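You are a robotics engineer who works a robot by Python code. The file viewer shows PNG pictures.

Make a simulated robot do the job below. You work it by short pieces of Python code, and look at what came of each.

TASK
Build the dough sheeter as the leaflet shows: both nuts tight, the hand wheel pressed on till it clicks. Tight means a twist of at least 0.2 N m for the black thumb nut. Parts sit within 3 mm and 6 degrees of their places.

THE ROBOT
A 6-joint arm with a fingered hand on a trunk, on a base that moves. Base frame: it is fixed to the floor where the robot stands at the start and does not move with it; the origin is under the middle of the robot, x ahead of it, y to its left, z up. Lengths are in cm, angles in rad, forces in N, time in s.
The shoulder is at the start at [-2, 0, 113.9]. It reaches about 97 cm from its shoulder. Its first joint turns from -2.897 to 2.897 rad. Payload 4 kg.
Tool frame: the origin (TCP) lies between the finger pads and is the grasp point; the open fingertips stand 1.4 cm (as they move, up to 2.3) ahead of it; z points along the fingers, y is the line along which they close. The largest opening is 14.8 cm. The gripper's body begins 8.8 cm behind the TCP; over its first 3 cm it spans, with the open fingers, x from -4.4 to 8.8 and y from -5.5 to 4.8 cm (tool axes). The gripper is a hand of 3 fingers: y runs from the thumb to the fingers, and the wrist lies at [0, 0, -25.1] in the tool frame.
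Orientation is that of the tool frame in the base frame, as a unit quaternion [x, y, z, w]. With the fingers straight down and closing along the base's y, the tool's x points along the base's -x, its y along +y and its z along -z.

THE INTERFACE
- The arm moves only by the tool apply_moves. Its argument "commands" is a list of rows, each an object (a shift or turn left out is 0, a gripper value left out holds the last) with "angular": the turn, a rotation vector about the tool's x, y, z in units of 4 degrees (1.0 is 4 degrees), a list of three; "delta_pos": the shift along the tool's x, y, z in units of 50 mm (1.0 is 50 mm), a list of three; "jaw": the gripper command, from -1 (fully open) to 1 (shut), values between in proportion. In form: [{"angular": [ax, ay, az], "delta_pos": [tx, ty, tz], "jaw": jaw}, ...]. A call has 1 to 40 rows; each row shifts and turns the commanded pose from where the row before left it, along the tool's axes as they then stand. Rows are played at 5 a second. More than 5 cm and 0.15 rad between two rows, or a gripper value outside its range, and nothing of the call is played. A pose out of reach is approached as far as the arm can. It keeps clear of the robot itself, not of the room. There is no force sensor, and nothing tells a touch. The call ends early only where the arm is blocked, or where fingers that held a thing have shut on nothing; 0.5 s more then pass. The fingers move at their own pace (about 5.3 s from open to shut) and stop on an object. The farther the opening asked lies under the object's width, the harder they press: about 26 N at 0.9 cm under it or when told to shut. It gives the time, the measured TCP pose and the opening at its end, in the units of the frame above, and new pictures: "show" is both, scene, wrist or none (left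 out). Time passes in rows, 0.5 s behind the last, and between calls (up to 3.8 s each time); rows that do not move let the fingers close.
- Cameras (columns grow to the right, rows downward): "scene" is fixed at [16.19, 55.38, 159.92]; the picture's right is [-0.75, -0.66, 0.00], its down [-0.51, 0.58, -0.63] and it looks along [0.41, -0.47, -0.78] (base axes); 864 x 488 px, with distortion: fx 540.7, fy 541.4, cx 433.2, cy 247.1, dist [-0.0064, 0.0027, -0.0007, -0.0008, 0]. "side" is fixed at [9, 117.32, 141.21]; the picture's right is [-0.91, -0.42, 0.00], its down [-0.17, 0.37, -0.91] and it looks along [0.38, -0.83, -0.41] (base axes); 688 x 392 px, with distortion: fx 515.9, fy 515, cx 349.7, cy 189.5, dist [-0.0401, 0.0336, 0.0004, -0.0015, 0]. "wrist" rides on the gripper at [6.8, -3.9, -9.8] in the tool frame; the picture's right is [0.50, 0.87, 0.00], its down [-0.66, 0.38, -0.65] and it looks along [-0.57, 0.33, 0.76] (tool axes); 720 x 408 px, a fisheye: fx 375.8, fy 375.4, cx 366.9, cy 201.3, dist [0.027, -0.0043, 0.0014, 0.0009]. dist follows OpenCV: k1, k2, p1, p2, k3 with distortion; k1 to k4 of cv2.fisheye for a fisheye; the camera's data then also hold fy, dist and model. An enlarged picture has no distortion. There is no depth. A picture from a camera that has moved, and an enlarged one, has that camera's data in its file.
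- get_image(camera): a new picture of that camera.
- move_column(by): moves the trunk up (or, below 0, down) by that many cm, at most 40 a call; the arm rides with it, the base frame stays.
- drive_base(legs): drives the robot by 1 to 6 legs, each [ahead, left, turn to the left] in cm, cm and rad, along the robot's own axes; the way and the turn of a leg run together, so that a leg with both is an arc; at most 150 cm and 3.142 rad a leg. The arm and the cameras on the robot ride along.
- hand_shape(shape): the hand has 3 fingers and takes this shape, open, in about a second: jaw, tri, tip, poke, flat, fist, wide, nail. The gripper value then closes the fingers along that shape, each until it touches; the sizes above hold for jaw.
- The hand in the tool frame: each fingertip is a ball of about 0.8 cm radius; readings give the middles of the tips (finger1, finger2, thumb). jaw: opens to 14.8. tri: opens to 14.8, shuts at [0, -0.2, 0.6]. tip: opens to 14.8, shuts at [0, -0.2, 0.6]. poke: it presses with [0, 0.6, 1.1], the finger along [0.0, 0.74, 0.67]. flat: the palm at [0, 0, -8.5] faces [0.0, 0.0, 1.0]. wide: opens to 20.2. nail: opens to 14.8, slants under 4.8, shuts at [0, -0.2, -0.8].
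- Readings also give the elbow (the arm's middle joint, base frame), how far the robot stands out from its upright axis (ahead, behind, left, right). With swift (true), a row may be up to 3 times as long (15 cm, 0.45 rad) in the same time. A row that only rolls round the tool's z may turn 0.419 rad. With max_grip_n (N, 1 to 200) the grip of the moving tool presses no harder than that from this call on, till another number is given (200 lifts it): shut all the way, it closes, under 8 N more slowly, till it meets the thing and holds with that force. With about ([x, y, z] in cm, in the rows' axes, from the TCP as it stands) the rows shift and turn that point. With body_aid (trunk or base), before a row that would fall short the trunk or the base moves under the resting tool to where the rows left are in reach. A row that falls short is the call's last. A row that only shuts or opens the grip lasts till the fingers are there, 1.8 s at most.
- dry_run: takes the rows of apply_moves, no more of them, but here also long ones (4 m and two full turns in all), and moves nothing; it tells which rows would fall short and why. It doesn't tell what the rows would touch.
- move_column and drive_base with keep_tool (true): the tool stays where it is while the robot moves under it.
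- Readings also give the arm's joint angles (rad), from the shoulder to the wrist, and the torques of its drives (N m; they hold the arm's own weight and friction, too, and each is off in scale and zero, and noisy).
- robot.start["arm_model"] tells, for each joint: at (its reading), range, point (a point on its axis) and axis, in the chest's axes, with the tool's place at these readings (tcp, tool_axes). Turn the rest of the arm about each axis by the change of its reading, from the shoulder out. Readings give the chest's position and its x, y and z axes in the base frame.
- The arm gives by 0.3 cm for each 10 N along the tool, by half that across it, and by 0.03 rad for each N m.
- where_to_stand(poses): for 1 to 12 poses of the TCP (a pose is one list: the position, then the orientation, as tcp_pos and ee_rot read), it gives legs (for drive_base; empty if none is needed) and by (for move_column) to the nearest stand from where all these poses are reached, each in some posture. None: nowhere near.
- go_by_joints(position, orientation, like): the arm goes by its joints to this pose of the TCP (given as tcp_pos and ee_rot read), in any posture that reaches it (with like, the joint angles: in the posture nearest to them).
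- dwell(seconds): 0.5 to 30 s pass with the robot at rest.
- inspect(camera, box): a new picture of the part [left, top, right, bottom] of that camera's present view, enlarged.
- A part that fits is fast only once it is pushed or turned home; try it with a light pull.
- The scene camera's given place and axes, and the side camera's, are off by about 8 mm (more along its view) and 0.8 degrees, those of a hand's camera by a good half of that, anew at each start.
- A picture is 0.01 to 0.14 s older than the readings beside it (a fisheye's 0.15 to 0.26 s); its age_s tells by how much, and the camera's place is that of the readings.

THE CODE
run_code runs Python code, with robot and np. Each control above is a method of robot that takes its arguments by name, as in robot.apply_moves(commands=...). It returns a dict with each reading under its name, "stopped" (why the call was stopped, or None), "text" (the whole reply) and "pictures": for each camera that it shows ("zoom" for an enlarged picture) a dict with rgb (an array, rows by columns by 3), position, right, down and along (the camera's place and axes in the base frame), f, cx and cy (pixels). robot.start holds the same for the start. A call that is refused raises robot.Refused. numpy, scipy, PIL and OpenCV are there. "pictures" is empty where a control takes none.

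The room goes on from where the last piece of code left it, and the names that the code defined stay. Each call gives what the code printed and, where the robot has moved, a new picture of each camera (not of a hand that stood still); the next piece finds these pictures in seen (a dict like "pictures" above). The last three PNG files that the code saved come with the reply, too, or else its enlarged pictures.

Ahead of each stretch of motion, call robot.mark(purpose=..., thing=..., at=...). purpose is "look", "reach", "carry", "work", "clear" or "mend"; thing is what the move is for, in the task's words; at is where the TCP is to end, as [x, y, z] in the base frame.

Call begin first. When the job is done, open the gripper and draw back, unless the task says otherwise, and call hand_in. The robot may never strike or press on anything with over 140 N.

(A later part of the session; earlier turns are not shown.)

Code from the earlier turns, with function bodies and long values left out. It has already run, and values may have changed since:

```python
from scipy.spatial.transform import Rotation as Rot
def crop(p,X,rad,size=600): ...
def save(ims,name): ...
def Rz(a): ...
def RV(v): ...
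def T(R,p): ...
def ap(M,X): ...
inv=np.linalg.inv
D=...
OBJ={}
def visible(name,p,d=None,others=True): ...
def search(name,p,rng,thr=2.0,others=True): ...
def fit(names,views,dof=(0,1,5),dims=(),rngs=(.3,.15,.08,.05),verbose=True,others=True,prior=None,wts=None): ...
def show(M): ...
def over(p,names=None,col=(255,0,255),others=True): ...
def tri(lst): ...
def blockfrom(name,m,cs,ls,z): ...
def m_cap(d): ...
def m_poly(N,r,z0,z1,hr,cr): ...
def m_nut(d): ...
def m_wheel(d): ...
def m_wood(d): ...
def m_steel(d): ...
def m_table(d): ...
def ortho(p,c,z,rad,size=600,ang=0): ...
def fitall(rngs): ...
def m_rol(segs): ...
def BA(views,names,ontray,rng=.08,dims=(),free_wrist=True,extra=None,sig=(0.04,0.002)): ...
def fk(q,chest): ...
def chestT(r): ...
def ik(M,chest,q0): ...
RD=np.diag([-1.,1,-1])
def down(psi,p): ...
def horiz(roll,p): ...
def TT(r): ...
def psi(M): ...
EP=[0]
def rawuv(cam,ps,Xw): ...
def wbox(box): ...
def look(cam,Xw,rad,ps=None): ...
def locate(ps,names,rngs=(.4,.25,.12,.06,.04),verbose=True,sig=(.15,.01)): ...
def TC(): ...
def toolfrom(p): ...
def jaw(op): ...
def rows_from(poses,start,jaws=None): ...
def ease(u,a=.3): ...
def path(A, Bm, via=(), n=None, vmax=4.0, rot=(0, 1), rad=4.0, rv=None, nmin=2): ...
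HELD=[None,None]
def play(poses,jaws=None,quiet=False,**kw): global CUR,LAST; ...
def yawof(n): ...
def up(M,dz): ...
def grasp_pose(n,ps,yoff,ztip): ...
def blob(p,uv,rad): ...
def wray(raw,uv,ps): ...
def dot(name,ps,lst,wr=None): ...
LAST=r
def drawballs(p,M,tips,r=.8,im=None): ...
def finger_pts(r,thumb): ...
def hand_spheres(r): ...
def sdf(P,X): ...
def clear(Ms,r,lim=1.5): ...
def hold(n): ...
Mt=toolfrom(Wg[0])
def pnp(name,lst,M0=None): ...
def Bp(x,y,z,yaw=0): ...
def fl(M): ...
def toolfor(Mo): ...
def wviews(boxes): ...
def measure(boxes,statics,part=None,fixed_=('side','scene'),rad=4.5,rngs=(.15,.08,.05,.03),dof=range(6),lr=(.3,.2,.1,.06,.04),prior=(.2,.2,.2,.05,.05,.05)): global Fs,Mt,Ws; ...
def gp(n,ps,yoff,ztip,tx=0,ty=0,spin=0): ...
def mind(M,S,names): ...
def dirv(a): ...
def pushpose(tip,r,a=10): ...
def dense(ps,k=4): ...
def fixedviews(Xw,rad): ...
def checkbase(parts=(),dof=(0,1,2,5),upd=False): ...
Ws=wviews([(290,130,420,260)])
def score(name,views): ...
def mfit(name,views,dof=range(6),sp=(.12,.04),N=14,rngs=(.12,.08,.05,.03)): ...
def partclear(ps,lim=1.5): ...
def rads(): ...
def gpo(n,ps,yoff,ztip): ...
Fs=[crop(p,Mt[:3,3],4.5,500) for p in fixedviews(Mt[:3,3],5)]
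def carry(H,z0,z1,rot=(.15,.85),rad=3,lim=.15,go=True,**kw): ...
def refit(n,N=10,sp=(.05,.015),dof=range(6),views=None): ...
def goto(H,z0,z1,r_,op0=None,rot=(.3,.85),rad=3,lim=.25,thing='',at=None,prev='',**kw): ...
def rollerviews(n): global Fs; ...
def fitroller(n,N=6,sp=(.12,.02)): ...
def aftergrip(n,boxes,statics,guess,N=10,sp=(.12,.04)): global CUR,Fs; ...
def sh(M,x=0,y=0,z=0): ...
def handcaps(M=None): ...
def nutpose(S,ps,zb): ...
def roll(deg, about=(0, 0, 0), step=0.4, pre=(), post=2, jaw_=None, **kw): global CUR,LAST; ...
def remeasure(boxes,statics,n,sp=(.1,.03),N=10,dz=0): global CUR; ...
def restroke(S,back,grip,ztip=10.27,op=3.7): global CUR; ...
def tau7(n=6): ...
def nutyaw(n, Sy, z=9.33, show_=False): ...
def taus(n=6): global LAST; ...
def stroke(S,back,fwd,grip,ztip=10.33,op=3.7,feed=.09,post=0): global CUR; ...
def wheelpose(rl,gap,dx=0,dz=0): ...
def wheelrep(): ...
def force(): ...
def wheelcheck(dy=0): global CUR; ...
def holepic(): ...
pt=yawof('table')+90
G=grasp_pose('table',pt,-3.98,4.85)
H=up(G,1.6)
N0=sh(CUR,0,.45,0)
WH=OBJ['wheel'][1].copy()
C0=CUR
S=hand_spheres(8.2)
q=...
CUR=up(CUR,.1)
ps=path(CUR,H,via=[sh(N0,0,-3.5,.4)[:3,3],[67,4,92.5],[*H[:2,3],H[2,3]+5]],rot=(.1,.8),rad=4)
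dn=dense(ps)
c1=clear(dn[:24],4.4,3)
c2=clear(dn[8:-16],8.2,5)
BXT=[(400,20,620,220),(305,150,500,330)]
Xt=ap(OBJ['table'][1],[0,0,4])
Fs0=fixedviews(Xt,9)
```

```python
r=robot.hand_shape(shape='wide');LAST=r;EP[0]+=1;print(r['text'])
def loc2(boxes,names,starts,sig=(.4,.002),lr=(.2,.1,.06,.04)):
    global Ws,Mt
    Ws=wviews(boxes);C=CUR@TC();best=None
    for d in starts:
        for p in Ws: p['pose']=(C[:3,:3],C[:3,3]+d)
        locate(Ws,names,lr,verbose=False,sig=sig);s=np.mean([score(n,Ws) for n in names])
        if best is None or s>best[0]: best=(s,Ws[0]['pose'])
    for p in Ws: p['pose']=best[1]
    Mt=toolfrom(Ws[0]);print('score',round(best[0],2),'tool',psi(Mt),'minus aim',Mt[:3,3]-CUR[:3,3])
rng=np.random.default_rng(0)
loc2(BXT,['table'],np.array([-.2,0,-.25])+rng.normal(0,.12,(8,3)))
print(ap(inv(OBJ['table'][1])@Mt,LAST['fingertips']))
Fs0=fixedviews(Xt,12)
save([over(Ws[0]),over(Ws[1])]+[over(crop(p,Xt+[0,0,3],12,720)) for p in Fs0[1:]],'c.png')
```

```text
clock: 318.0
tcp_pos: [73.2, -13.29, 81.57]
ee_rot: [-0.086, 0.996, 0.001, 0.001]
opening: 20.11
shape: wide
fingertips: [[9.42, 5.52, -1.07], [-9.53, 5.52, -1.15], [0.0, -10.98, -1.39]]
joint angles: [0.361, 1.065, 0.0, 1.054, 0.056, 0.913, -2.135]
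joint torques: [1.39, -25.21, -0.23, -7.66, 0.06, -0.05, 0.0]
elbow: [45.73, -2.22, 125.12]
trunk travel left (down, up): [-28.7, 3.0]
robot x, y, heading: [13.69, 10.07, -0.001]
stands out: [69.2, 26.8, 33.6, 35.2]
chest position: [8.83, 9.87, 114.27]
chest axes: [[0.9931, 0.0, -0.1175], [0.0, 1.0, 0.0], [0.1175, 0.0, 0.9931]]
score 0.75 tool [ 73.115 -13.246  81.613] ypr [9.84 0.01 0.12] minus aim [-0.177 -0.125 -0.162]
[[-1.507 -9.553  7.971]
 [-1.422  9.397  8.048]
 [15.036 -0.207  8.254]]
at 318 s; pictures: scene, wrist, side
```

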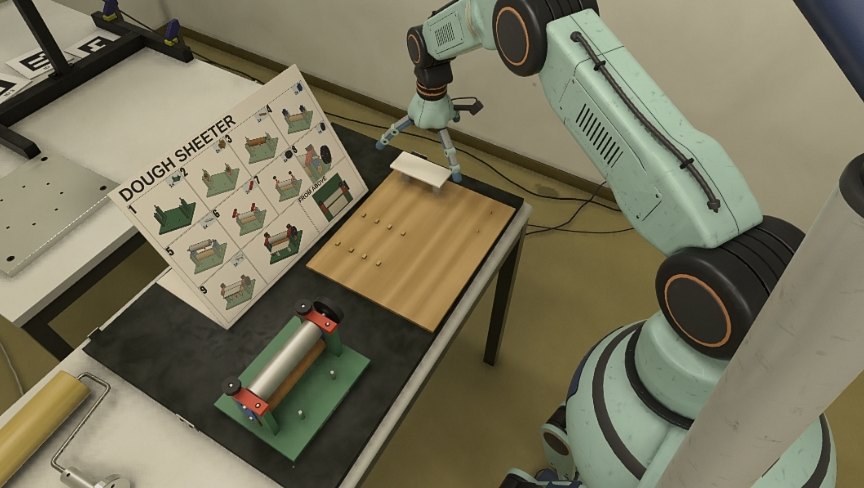

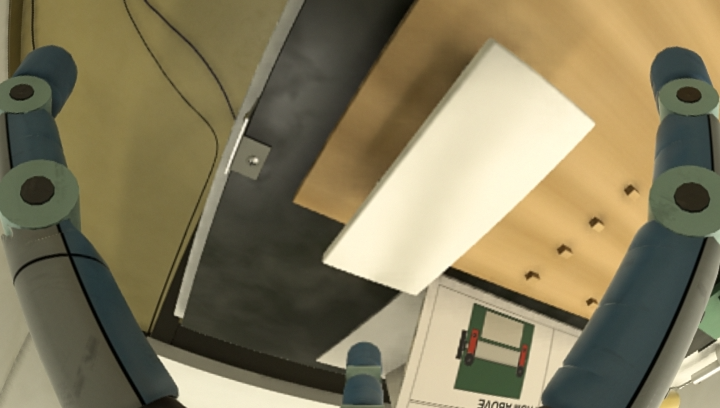

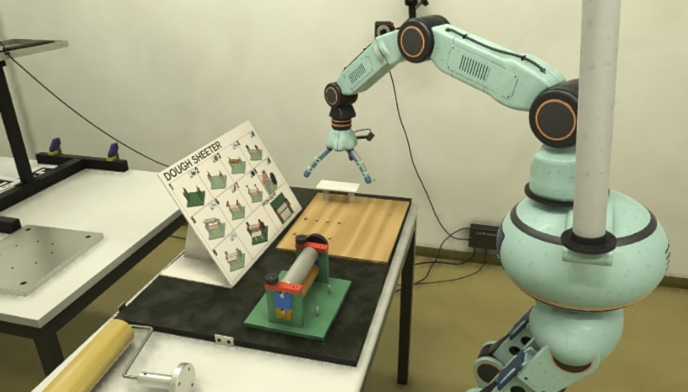

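```python
def jw(op): return float(np.clip(1-2*op/20.2,-1,1))
G=grasp_pose('table',yawof('table')+90,-4.0,4.72)
CUR=T(CUR[:3,:3],CUR[:3,3]+np.array([-.177,-.125,-.162])*.5)
play(path(CUR,G,n=5)+[G,G,G],jw(16.0),max_grip_n=6)
loc2(BXT,['table'],rng.normal(0,.12,(8,3)))
print(ap(inv(OBJ['table'][1])@Mt,LAST['fingertips']))
Fs0=fixedviews(Xt,9)
save([over(Ws[0]),over(Ws[1])]+[over(crop(p,Xt,9,720)) for p in Fs0[1:]],'a.png')
```

```text
t 319.8 aim [ 73.262 -13.167  80.046] ypr [10.1  0.   0. ] | read [ 73.37 -13.41  80.02] ypr [ 9.87 -0.12  0.1 ]
   open 15.79 [[7.58, 4.36, 0.27], [-7.62, 4.38, 0.31], [-0.07, -8.81, 0.25]] 
   q [0.36, 1.1, 0.0, 1.035, 0.056, 0.899, -2.133] tau [1.52, -25.6, 0.37, -7.3, 0.07, -0.1, 0.02]
score 0.76 tool [ 73.278 -13.145  79.919] ypr [9.94 0.15 0.18] minus aim [ 0.016  0.022 -0.127]
[[-0.401 -7.549  4.956]
 [-0.378  7.651  4.877]
 [12.79   0.064  4.915]]
at 320 s; pictures: scene, wrist, side
```

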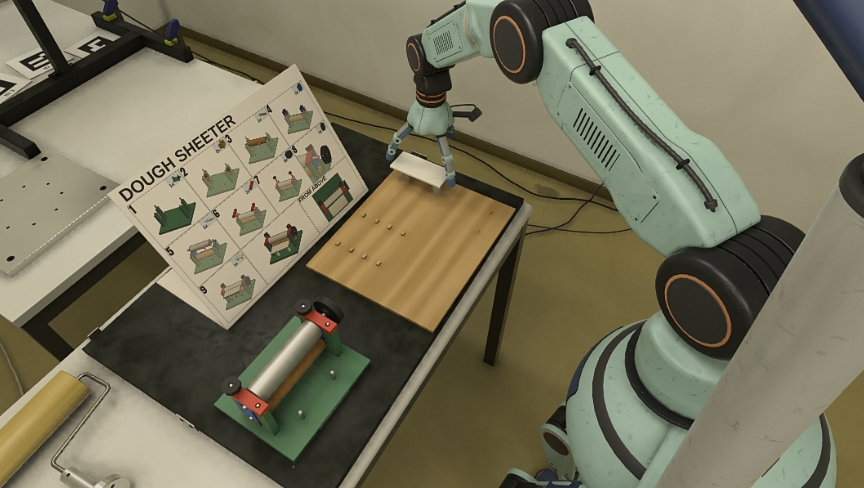

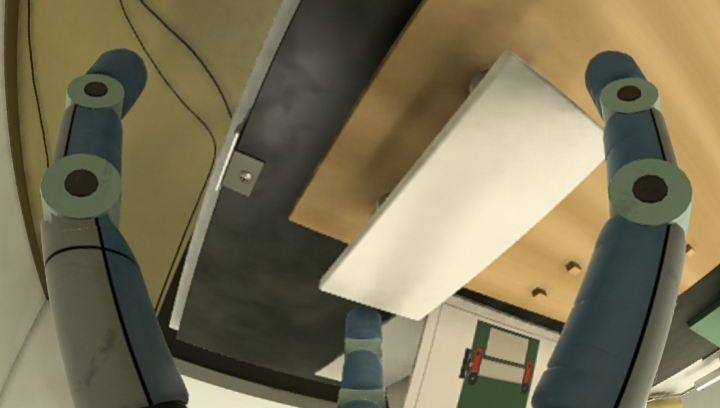

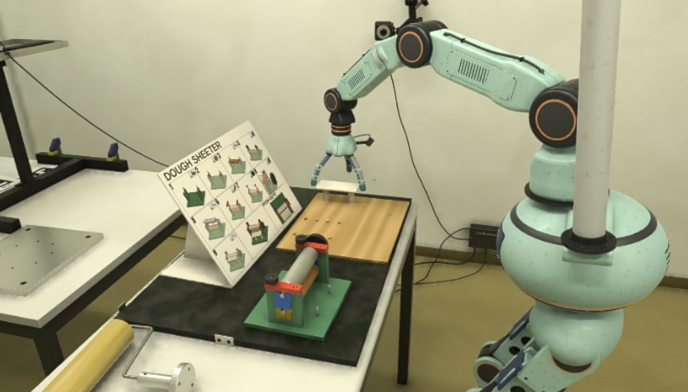

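View /workdir/runs/start0/a.png

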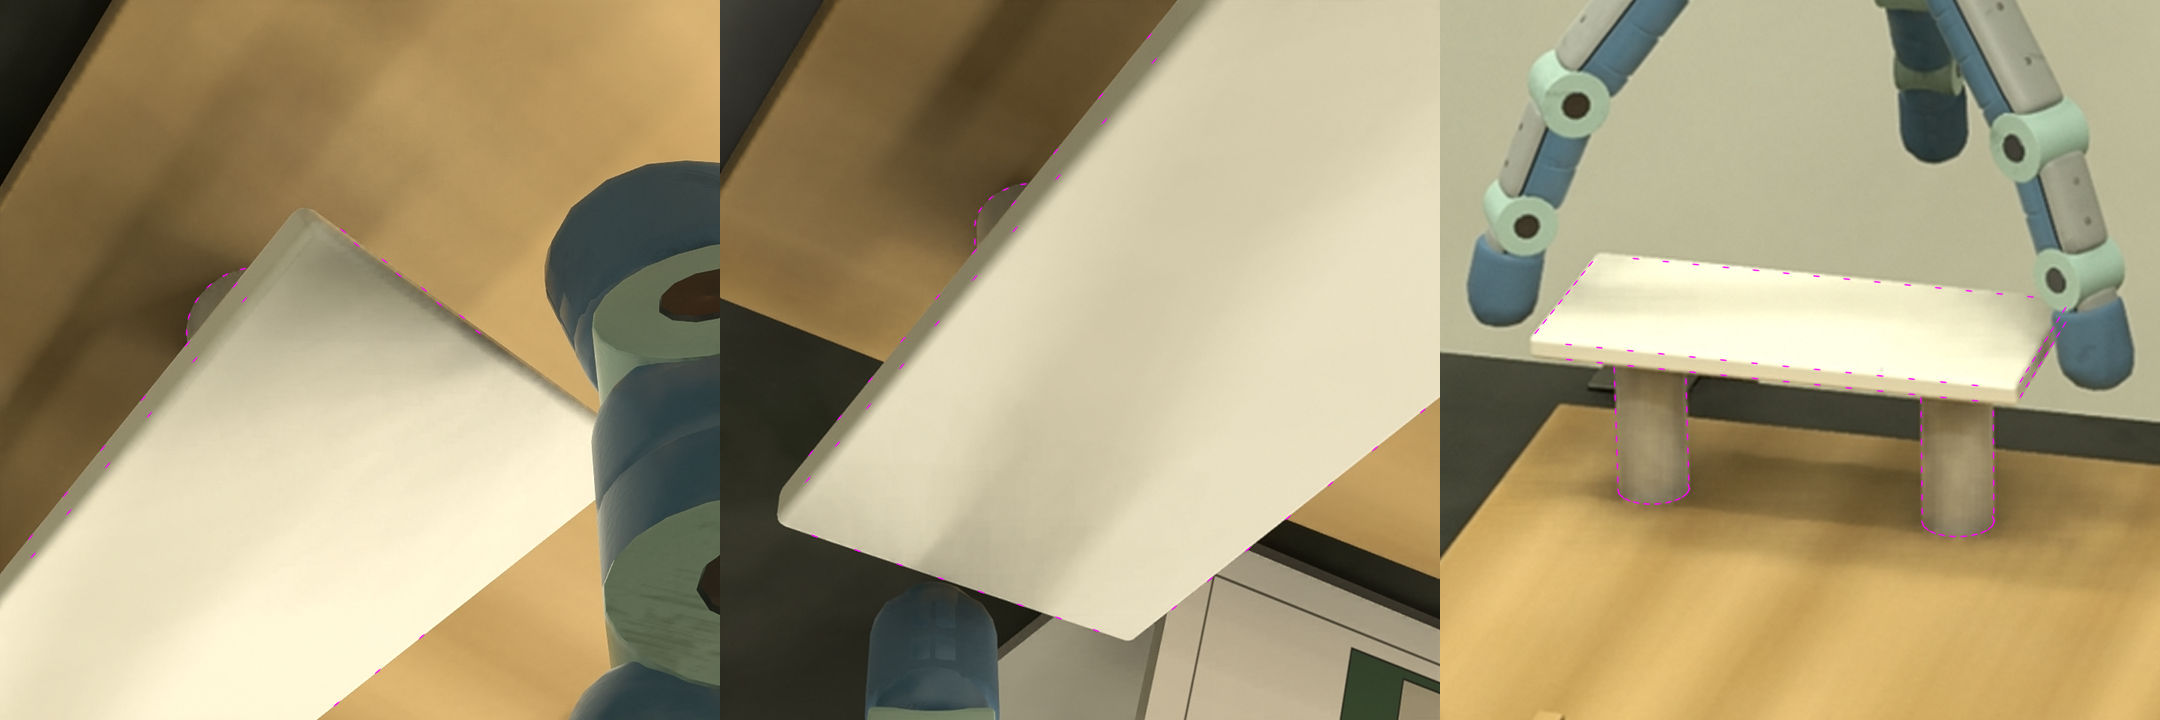

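```python
play([CUR]*4,jw(13.2),max_grip_n=7)
def tablefit(boxes=None,statics=None,N=8,sp=(.12,.04),cams=(0,1)):
    global Fs,Ws,Mt
    Xt=ap(OBJ['table'][1],[0,0,3]);Fs=fixedviews(Xt,8)
    for p in Fs: p['caps']=handcaps(Mt)+[(ap(Mt,[0,0,-12]),ap(Mt,[0,0,-26]),4.8),(ap(Mt,[4,-2.3,-11]),ap(Mt,[7.6,-4.4,-11]),1.8)]
    mfit('table',Fs,N=N,sp=sp)
    return Xt
T0=OBJ['table'][1].copy();Xt=tablefit();print('moved',show(inv(T0)@OBJ['table'][1]))
loc2(BXT,['table'],rng.normal(0,.12,(8,3)))
print(ap(inv(OBJ['table'][1])@Mt,LAST['fingertips']))
save([over(Ws[0]),over(Ws[1])]+[over(crop(p,Xt,9,720)) for p in Fs[1:]],'a.png')
```

```text
t 322.7 aim [ 73.262 -13.167  80.046] ypr [10.1  0.   0. ] | read [ 73.36 -13.38  80.05] ypr [ 9.87 -0.13  0.22]
   open 13.57 [[6.86, 3.35, 0.47], [-6.79, 3.42, 0.49], [-0.03, -7.39, 0.8]] 
   q [0.36, 1.098, 0.0, 1.035, 0.058, 0.899, -2.135] tau [1.53, -23.69, -0.11, -6.84, -0.05, -0.3, 0.09]
scores [0.42 0.42 0.29 0.26 0.25 0.25]
table [72.57  -9.249 74.844] ypr [-80.11   3.82  -0.19] [('scene', 85, 0.015), ('side', 110, 0.025)]
moved [0.021 0.006 0.119] ypr [-0.21  3.82 -0.19]
score 0.6 tool [ 73.129 -13.067  80.315] ypr [10.1   0.69 -2.09] minus aim [-0.132  0.1    0.269]
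[[ 0.221 -7.     4.963]
 [ 0.113  6.649  4.815]
 [10.917 -0.072  5.681]]
at 323 s; pictures: scene, wrist, side
```

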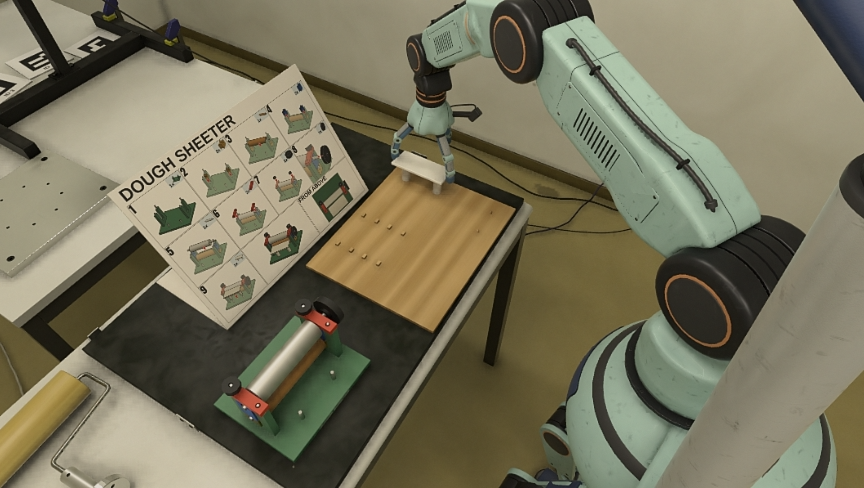

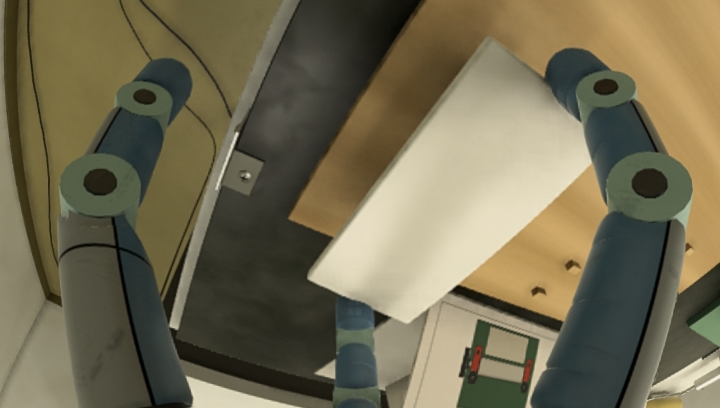

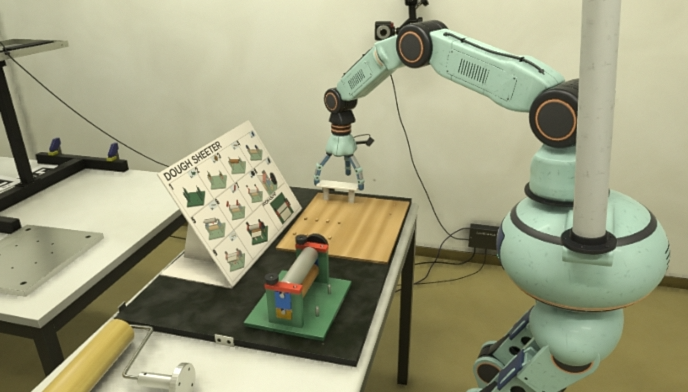

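View /workdir/runs/start0/a.png

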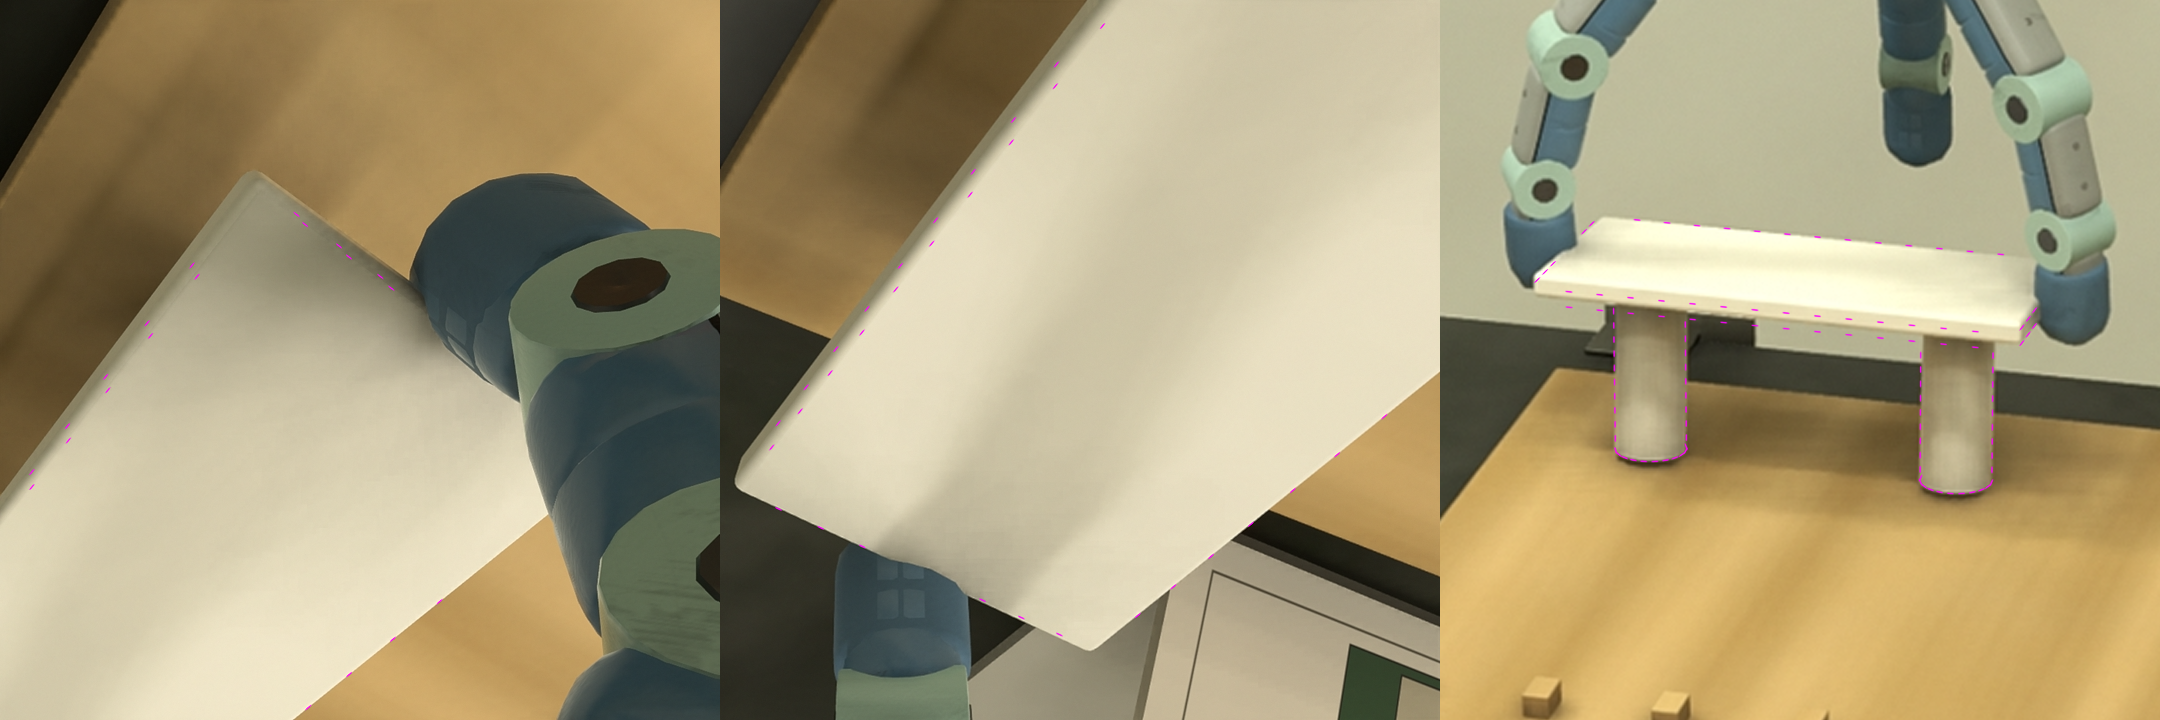

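```python
Mt=T(Rot.from_euler('ZYX',[9.94,.15,.18],degrees=True).as_matrix()@RD,[73.278,-13.145,79.98]);C=Mt@TC()
for p in Ws: p['pose']=(C[:3,:3],C[:3,3])
OBJ['table'][1]=T0@T(RV([0,np.radians(6.5),0]),[0,0,.1])
mfit('table',Fs+Ws,N=10,sp=(.06,.02));print('moved',show(inv(T0)@OBJ['table'][1]))
print(ap(inv(OBJ['table'][1])@Mt,LAST['fingertips']))
save([over(Ws[0]),over(Ws[1])]+[over(crop(p,Xt,9,720)) for p in Fs],'a.png')
```

```text
scores [0.63 0.63 0.63 0.63 0.63 0.63]
table [72.595 -9.248 74.825] ypr [-79.95   7.01   0.02] [('scene', 97, 0.008), ('side', 113, 0.018), ('wrist', 21, 0.012), ('wrist', 32, 0.004)]
moved [0.025 0.03  0.099] ypr [-0.05  7.01  0.02]
[[ 0.012 -6.861  4.753]
 [-0.024  6.789  4.688]
 [10.731  0.008  5.684]]
at 323 s; pictures: none, as the robot has not moved
```

View /workdir/runs/start0/a.png

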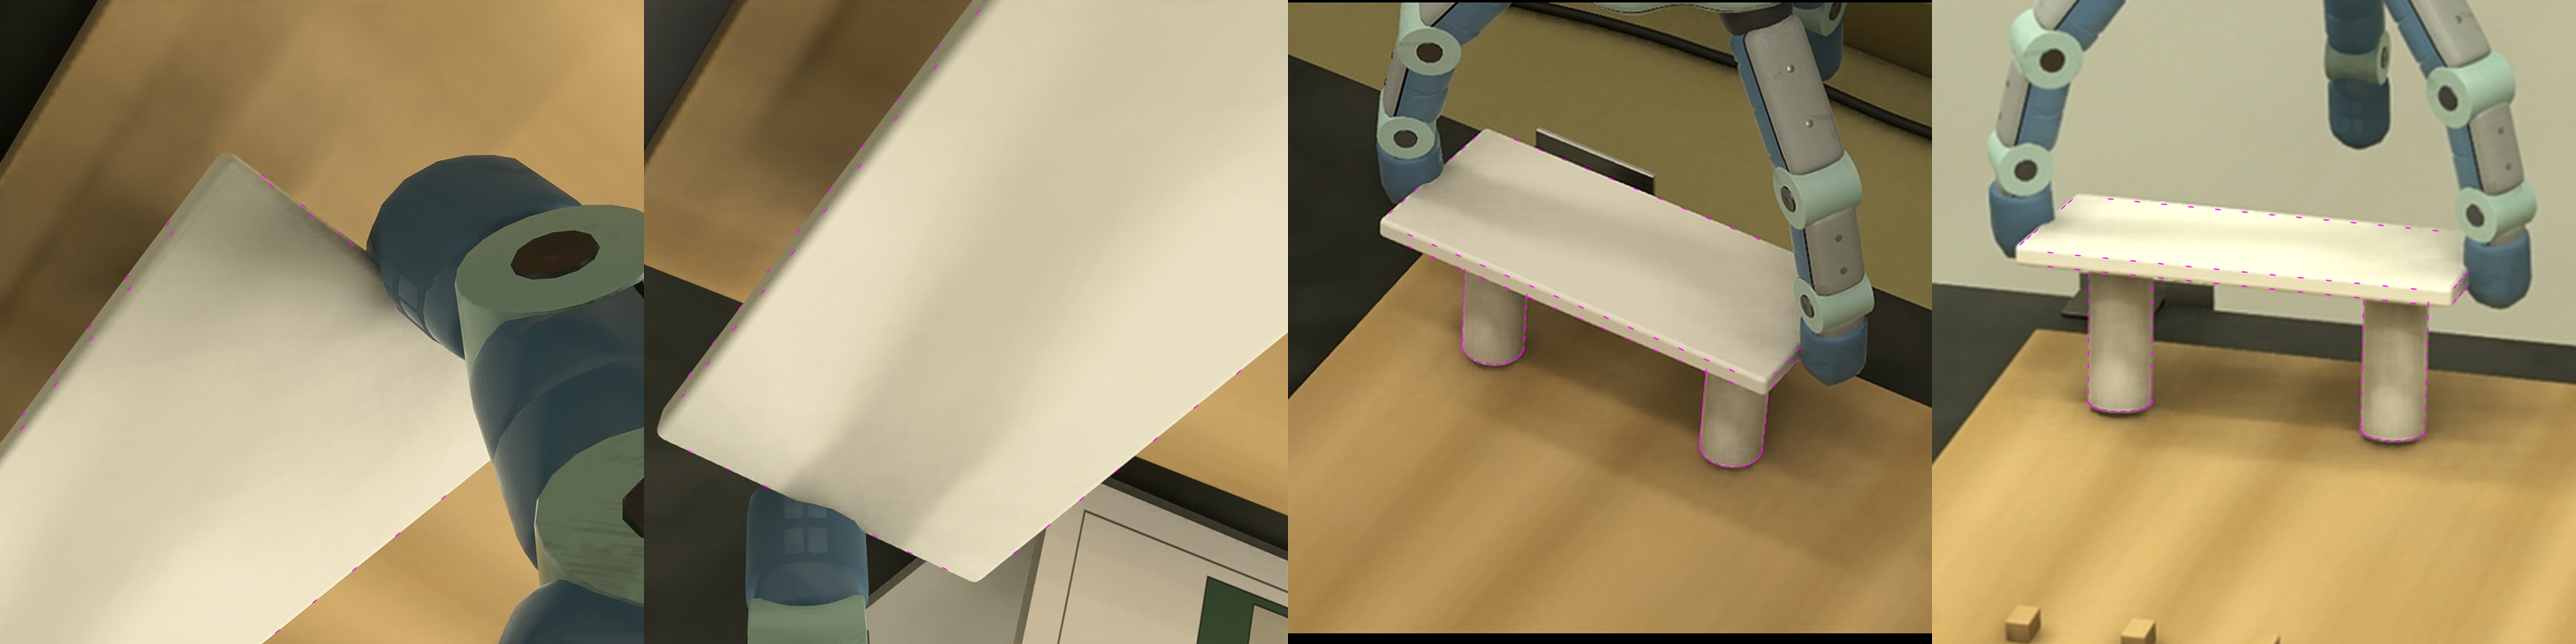

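```python
CUR=T(CUR[:3,:3],CUR[:3,3]+[.016,.022,-.127])
A=CUR@T(np.eye(3),[0,.6,0])
TU=T(T0[:3,:3],T0[:3,3]+[.03,-.01,0]);HELD[:]=['table',inv(A)@TU];print(show(HELD[1]))
def tablepose(z,dx=0,dy=0): return Bp(-5.2+dx,dy,z,180)@inv(HELD[1])
H=tablepose(2.95,-.3);print(psi(H))
C0=CUR;CUR=A
ps=path(A,tablepose(3.6,-.45),via=[up(A,7)[:3,3],[52,16,90],tablepose(8.5,-2.5)[:3,3]],rot=(.15,.72),rad=4,vmax=3.6)+[tablepose(3.3,-.36),tablepose(3.05,-.3),H,H,H]
dn=[p for p in dense(ps) if np.linalg.norm(p[:3,3]-A[:3,3])>.6];CUR=C0
print(len(ps),clear(dn,[7.6,7.6,7.4],3),partclear(dn,3))
q=LAST['joint angles']
for p in ps[::3]:
    q,e=ik(p,chestT(LAST),q);print(np.round(q,2),psi(p))
```

```text
[-0.008  3.366  5.193] ypr [ -90.    0. -180.]
[48.982 38.285 83.232] ypr [-81.13   0.     0.  ]
32 {'base': (0.87, 'f1'), 'blue2': (2.74, 'f2'), 'blue1': (2.64, 'f1'), 'cap1': (0.76, 'f2'), 'cap2': (0.77, 'f1'), 'table': (-0.46, 'f2'), 'steel': (2.41, 'f1')} {'base': (0.68, 113, 122), 'blue2': (1.96, 109, 122), 'blue1': (1.86, 109, 122), 'cap1': (0.83, 97, 122), 'cap2': (0.88, 105, 122), 'wood': (2.77, 109, 122), 'steel': (0.88, 113, 122)}
[ 0.35  1.08  0.    1.06  0.05  0.88 -2.12] [ 73.173 -12.554  80.138] ypr [10.1  0.   0. ]
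[ 0.35  1.02  0.    1.09  0.05  0.92 -2.12] [ 73.172 -12.553  83.431] ypr [10.1  0.   0. ]
[ 0.3   0.84  0.    1.36  0.05  0.84 -1.86] [69.926 -8.175 87.281] ypr [-2.43  0.    0.  ]
[ 0.19  0.65  0.    1.72  0.04  0.66 -1.38] [63.76   0.14  88.289] ypr [-23.35   0.     0.  ]
[ 0.03  0.5   0.    1.99  0.01  0.53 -0.83] [57.429  8.679 89.21 ] ypr [-44.27   0.     0.  ]
[-0.19  0.41  0.    2.16 -0.05  0.45 -0.19] [51.759 17.632 89.863] ypr [-65.19   0.     0.  ]
[-0.45  0.45  0.    2.13 -0.12  0.46  0.4 ] [49.17  27.961 89.336] ypr [-80.83   0.     0.  ]
[-0.64  0.53  0.    2.03 -0.15  0.49  0.61] [47.505 36.24  88.196] ypr [-81.13   0.     0.  ]
[-0.65  0.64  0.    1.96 -0.16  0.46  0.64] [48.499 38.209 84.692] ypr [-81.13   0.     0.  ]
[-0.65  0.67  0.    1.94 -0.17  0.44  0.64] [48.923 38.275 83.582] ypr [-81.13   0.     0.  ]
[-0.65  0.68  0.    1.94 -0.17  0.44  0.64] [48.982 38.285 83.232] ypr [-81.13   0.     0.  ]
at 323 s; pictures: none, as the robot has not moved
```

```python
robot.mark(purpose='carry',thing='white table',at=fl(tablepose(0)))
r=play(path(CUR,A,n=3)+ps)
```

```text
t 330.0 aim [48.982 38.285 83.232] ypr [-81.13   0.     0.  ] | read [49.42 38.24 83.24] ypr [-81.72  -0.09   0.07]
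   open 13.55 [[6.81, 3.24, 0.5], [-6.75, 3.31, 0.37], [-0.03, -7.39, 0.8]] 
   q [-0.642, 0.679, 0.0, 1.93, -0.171, 0.442, 0.648] tau [-1.06, -18.75, 0.06, -5.36, 0.04, -0.21, 0.06]
at 330 s; pictures: scene, wrist, side
```

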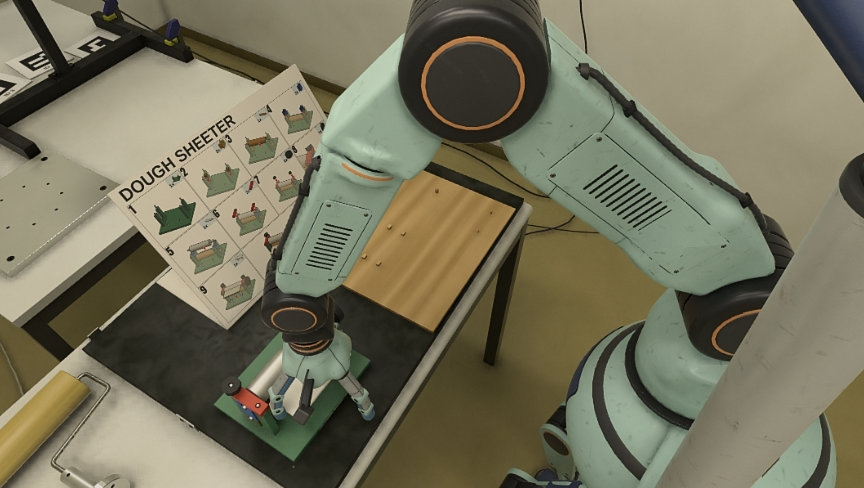

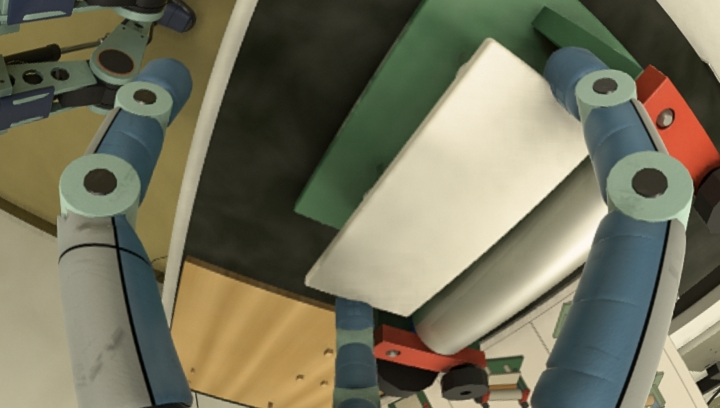

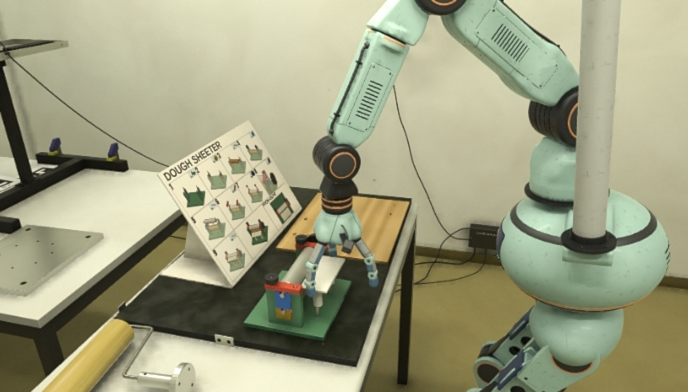

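```python
BXU=[(400,10,620,220),(285,150,480,330),(365,300,500,408),(520,0,720,200)]
def tablecheck(guess=(0,0,0),sp=(.1,.02)):
    global Fs
    loc2(BXU,['base','cap1','cap2','nut1'],np.array(guess)+rng.normal(0,.1,(5,3)),sig=(.3,.006))
    if HELD[0]: OBJ['table'][1]=Mt@HELD[1]
    cp=handcaps(Mt)
    for p in Ws: p['caps']=cp
    Xt=ap(OBJ['table'][1],[0,0,2]);Fs=fixedviews(Xt,8)
    for p in Fs: p['caps']=cp+[(ap(Mt,[0,0,-12]),ap(Mt,[0,0,-26]),4.8),(ap(Mt,[4,-2.3,-11]),ap(Mt,[7.6,-4.4,-11]),1.8)]
    mfit('table',Fs+Ws[:2],N=10,sp=sp);M=inv(OBJ['base'][1])@OBJ['table'][1]
    print('in base',show(M),'feet',ap(M,[[0,4,0],[0,-4,0]]).round(3).tolist(),'top',ap(M,[0,0,5.09]))
    if HELD[0]: HELD[1]=inv(Mt)@OBJ['table'][1];print('held',show(HELD[1]))
    save([over(Ws[0]),over(crop(Fs[1],Xt,7,720)),over(crop(Fs[0],Xt,9,720))],'a.png')
tablecheck((.3,.15,-.05))
```

```text
score 0.66 tool [49.218 38.331 83.273] ypr [-81.76  -0.15   0.06] minus aim [0.236 0.046 0.041]
scores [0.75 0.75 0.75 0.75 0.75 0.75]
table [52.393 38.776 78.06 ] ypr [-171.44   -0.77    0.3 ] [('scene', 6, 0.004), ('side', 74, 0.009), ('wrist', 25, 0.007), ('wrist', 35, 0.007)]
in base [-5.42  -0.033  2.97 ] ypr [179.69  -0.77   0.3 ] feet [[-5.441, -4.033, 2.992], [-5.399, 3.967, 2.949]] top [-5.351 -0.006  8.06 ]
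held [-0.001  3.201  5.217] ypr [ -90.32    0.83 -179.85]
at 330 s; pictures: none, as the robot has not moved
```

View /workdir/runs/start0/a.png

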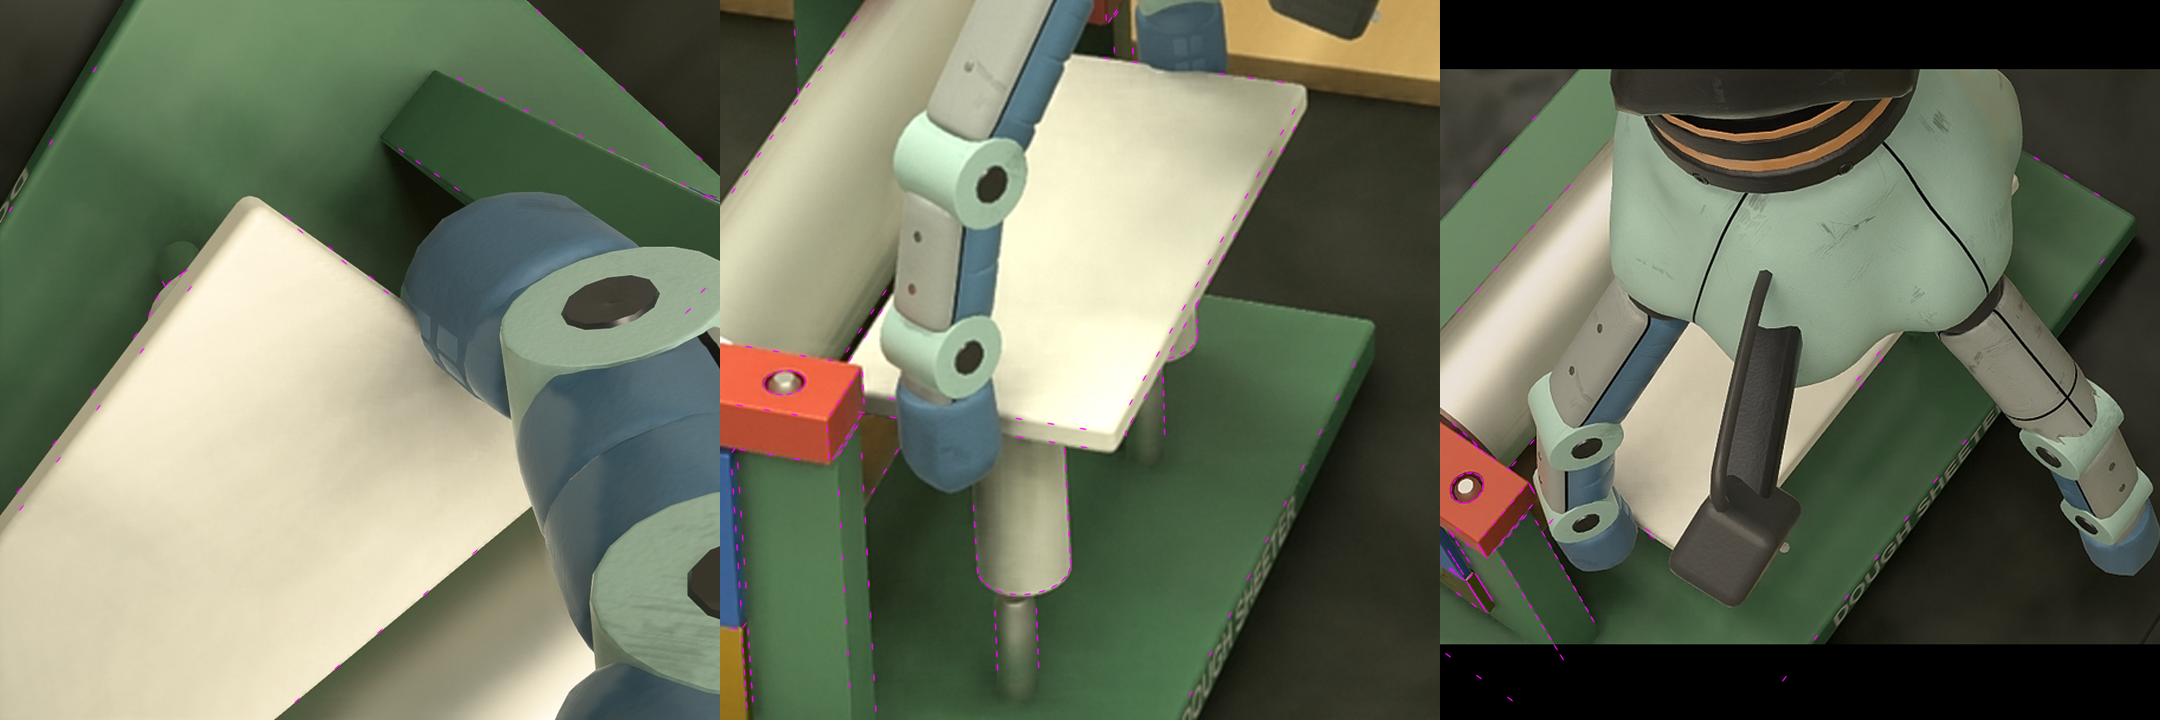

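```python
c0=OBJ['table'][1][:3,3];Rc=T(np.eye(3),c0)@T(Rz(np.radians(.25)),[0,0,0])@T(np.eye(3),-c0)
A=sh(Rc@CUR,.22,.03,-.3);Bq=up(A,-.85)
play(path(CUR,A,n=2)+path(A,Bq,n=4)+[Bq,Bq])
tablecheck((.23,.05,.04))
```

```text
t 331.8 aim [49.197 38.333 82.082] ypr [-80.88   0.     0.  ] | read [49.46 38.19 82.15] ypr [-81.24  -0.09   0.07]
   open 13.55 [[6.81, 3.24, 0.5], [-6.75, 3.31, 0.37], [-0.03, -7.39, 0.8]] 
   q [-0.639, 0.707, 0.0, 1.918, -0.175, 0.428, 0.641] tau [-1.12, -19.6, 0.12, -5.15, 0.09, -0.07, 0.05]
score 0.66 tool [49.405 38.421 82.141] ypr [-81.26  -0.16   0.08] minus aim [0.208 0.087 0.059]
scores [0.78 0.78 0.78 0.78 0.78 0.78]
table [52.57  38.901 76.951] ypr [-170.92   -0.73    0.22] [('scene', 4, 0.015), ('side', 69, 0.01), ('wrist', 25, 0.005), ('wrist', 35, 0.006)]
in base [-5.226  0.063  1.862] ypr [-179.79   -0.73    0.22] feet [[-5.212, -3.937, 1.877], [-5.241, 4.063, 1.846]] top [-5.161  0.083  6.951]
held [0.008 3.193 5.195] ypr [ -90.35    0.82 -179.94]
at 332 s; pictures: scene, wrist, side
```

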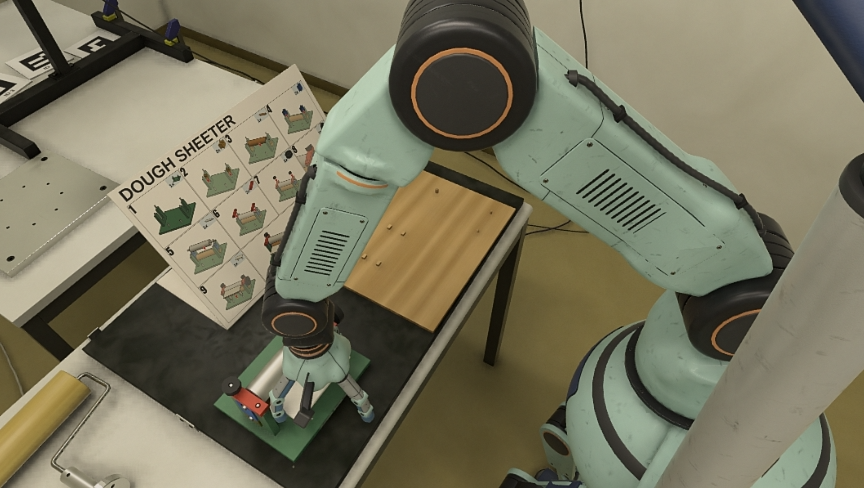

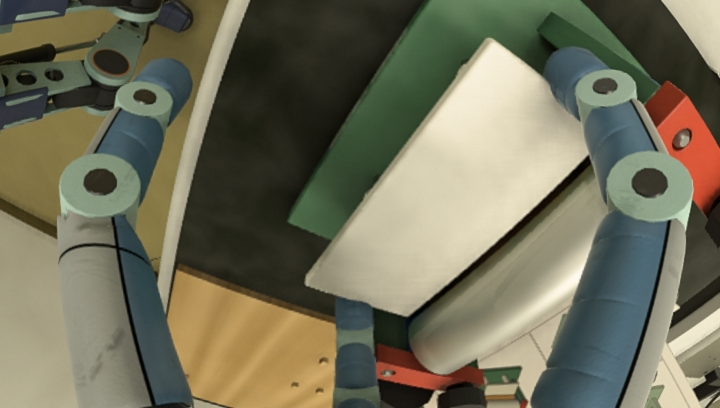

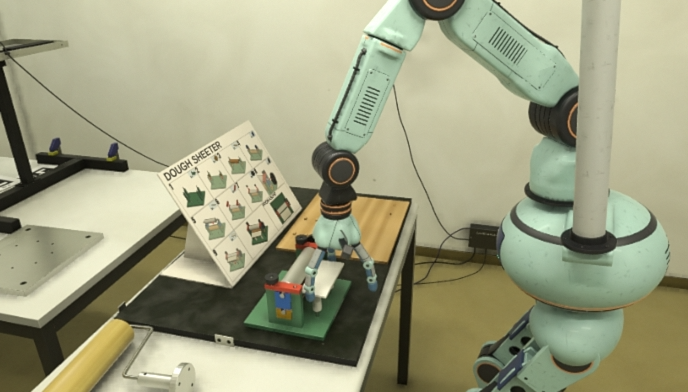

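View /workdir/runs/start0/a.png

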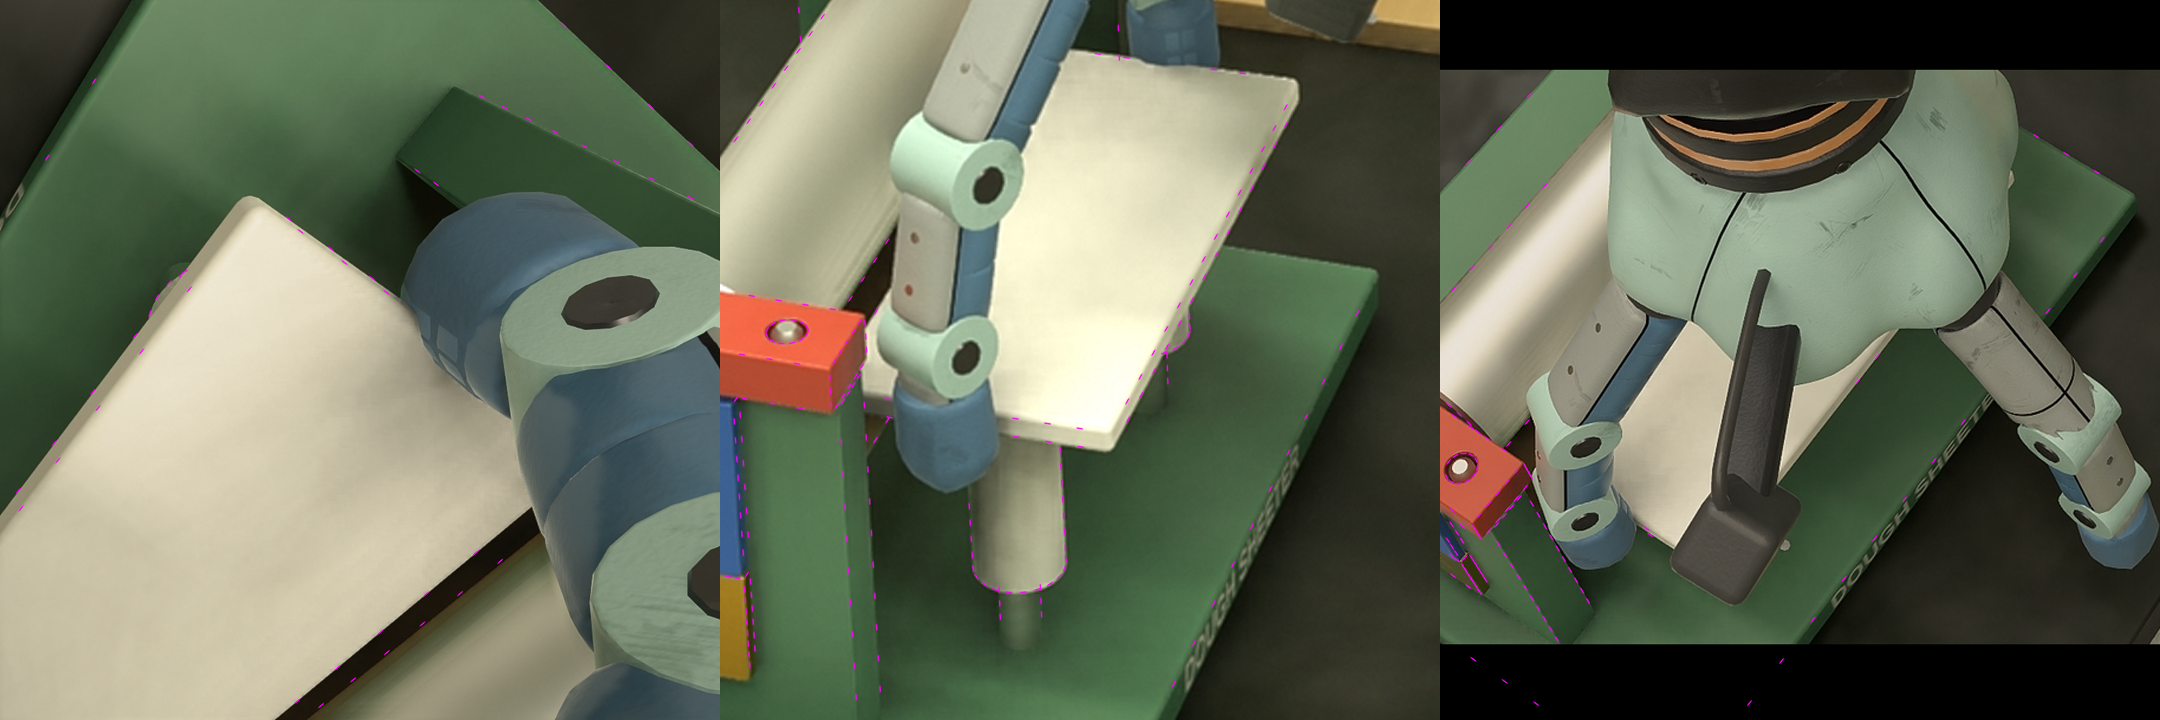

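```python
TAU0=np.array(LAST['joint torques'])
Bq=sh(CUR,-.02,-.05,-2.03)
play(path(CUR,Bq,n=6)+[Bq,Bq]);force()
tablecheck((.21,.08,.12))
```

```text
t 333.6 aim [49.185 38.281 80.052] ypr [-80.88   0.     0.  ] | read [49.63 38.16 80.3 ] ypr [-81.24  -0.1    0.24]
   open 13.51 [[6.81, 3.24, 0.5], [-6.75, 3.31, 0.37], [-0.03, -7.39, 0.8]] 
   q [-0.635, 0.75, 0.0, 1.911, -0.195, 0.389, 0.66] tau [-0.83, -17.96, 0.35, -4.13, 0.01, -0.1, 0.08]
force in base axes [ 0.2 -0.3 -4.4]
score 0.53 tool [49.438 38.301 80.29 ] ypr [-81.18  -0.21   0.14] minus aim [0.253 0.02  0.237]
scores [0.74 0.74 0.74 0.74 0.54 0.54]
table [52.607 38.792 75.184] ypr [-170.85   -0.17    0.38] [('scene', 3, 0.022), ('side', 69, 0.009), ('wrist', 23, 0.009), ('wrist', 33, 0.005)]
in base [-5.206 -0.05   0.095] ypr [-179.73   -0.17    0.38] feet [[-5.187, -4.05, 0.122], [-5.225, 3.95, 0.068]] top [-5.191 -0.016  5.185]
held [0.017 3.195 5.114] ypr [ -90.32    0.31 -179.83]
at 334 s; pictures: scene, wrist, side
```

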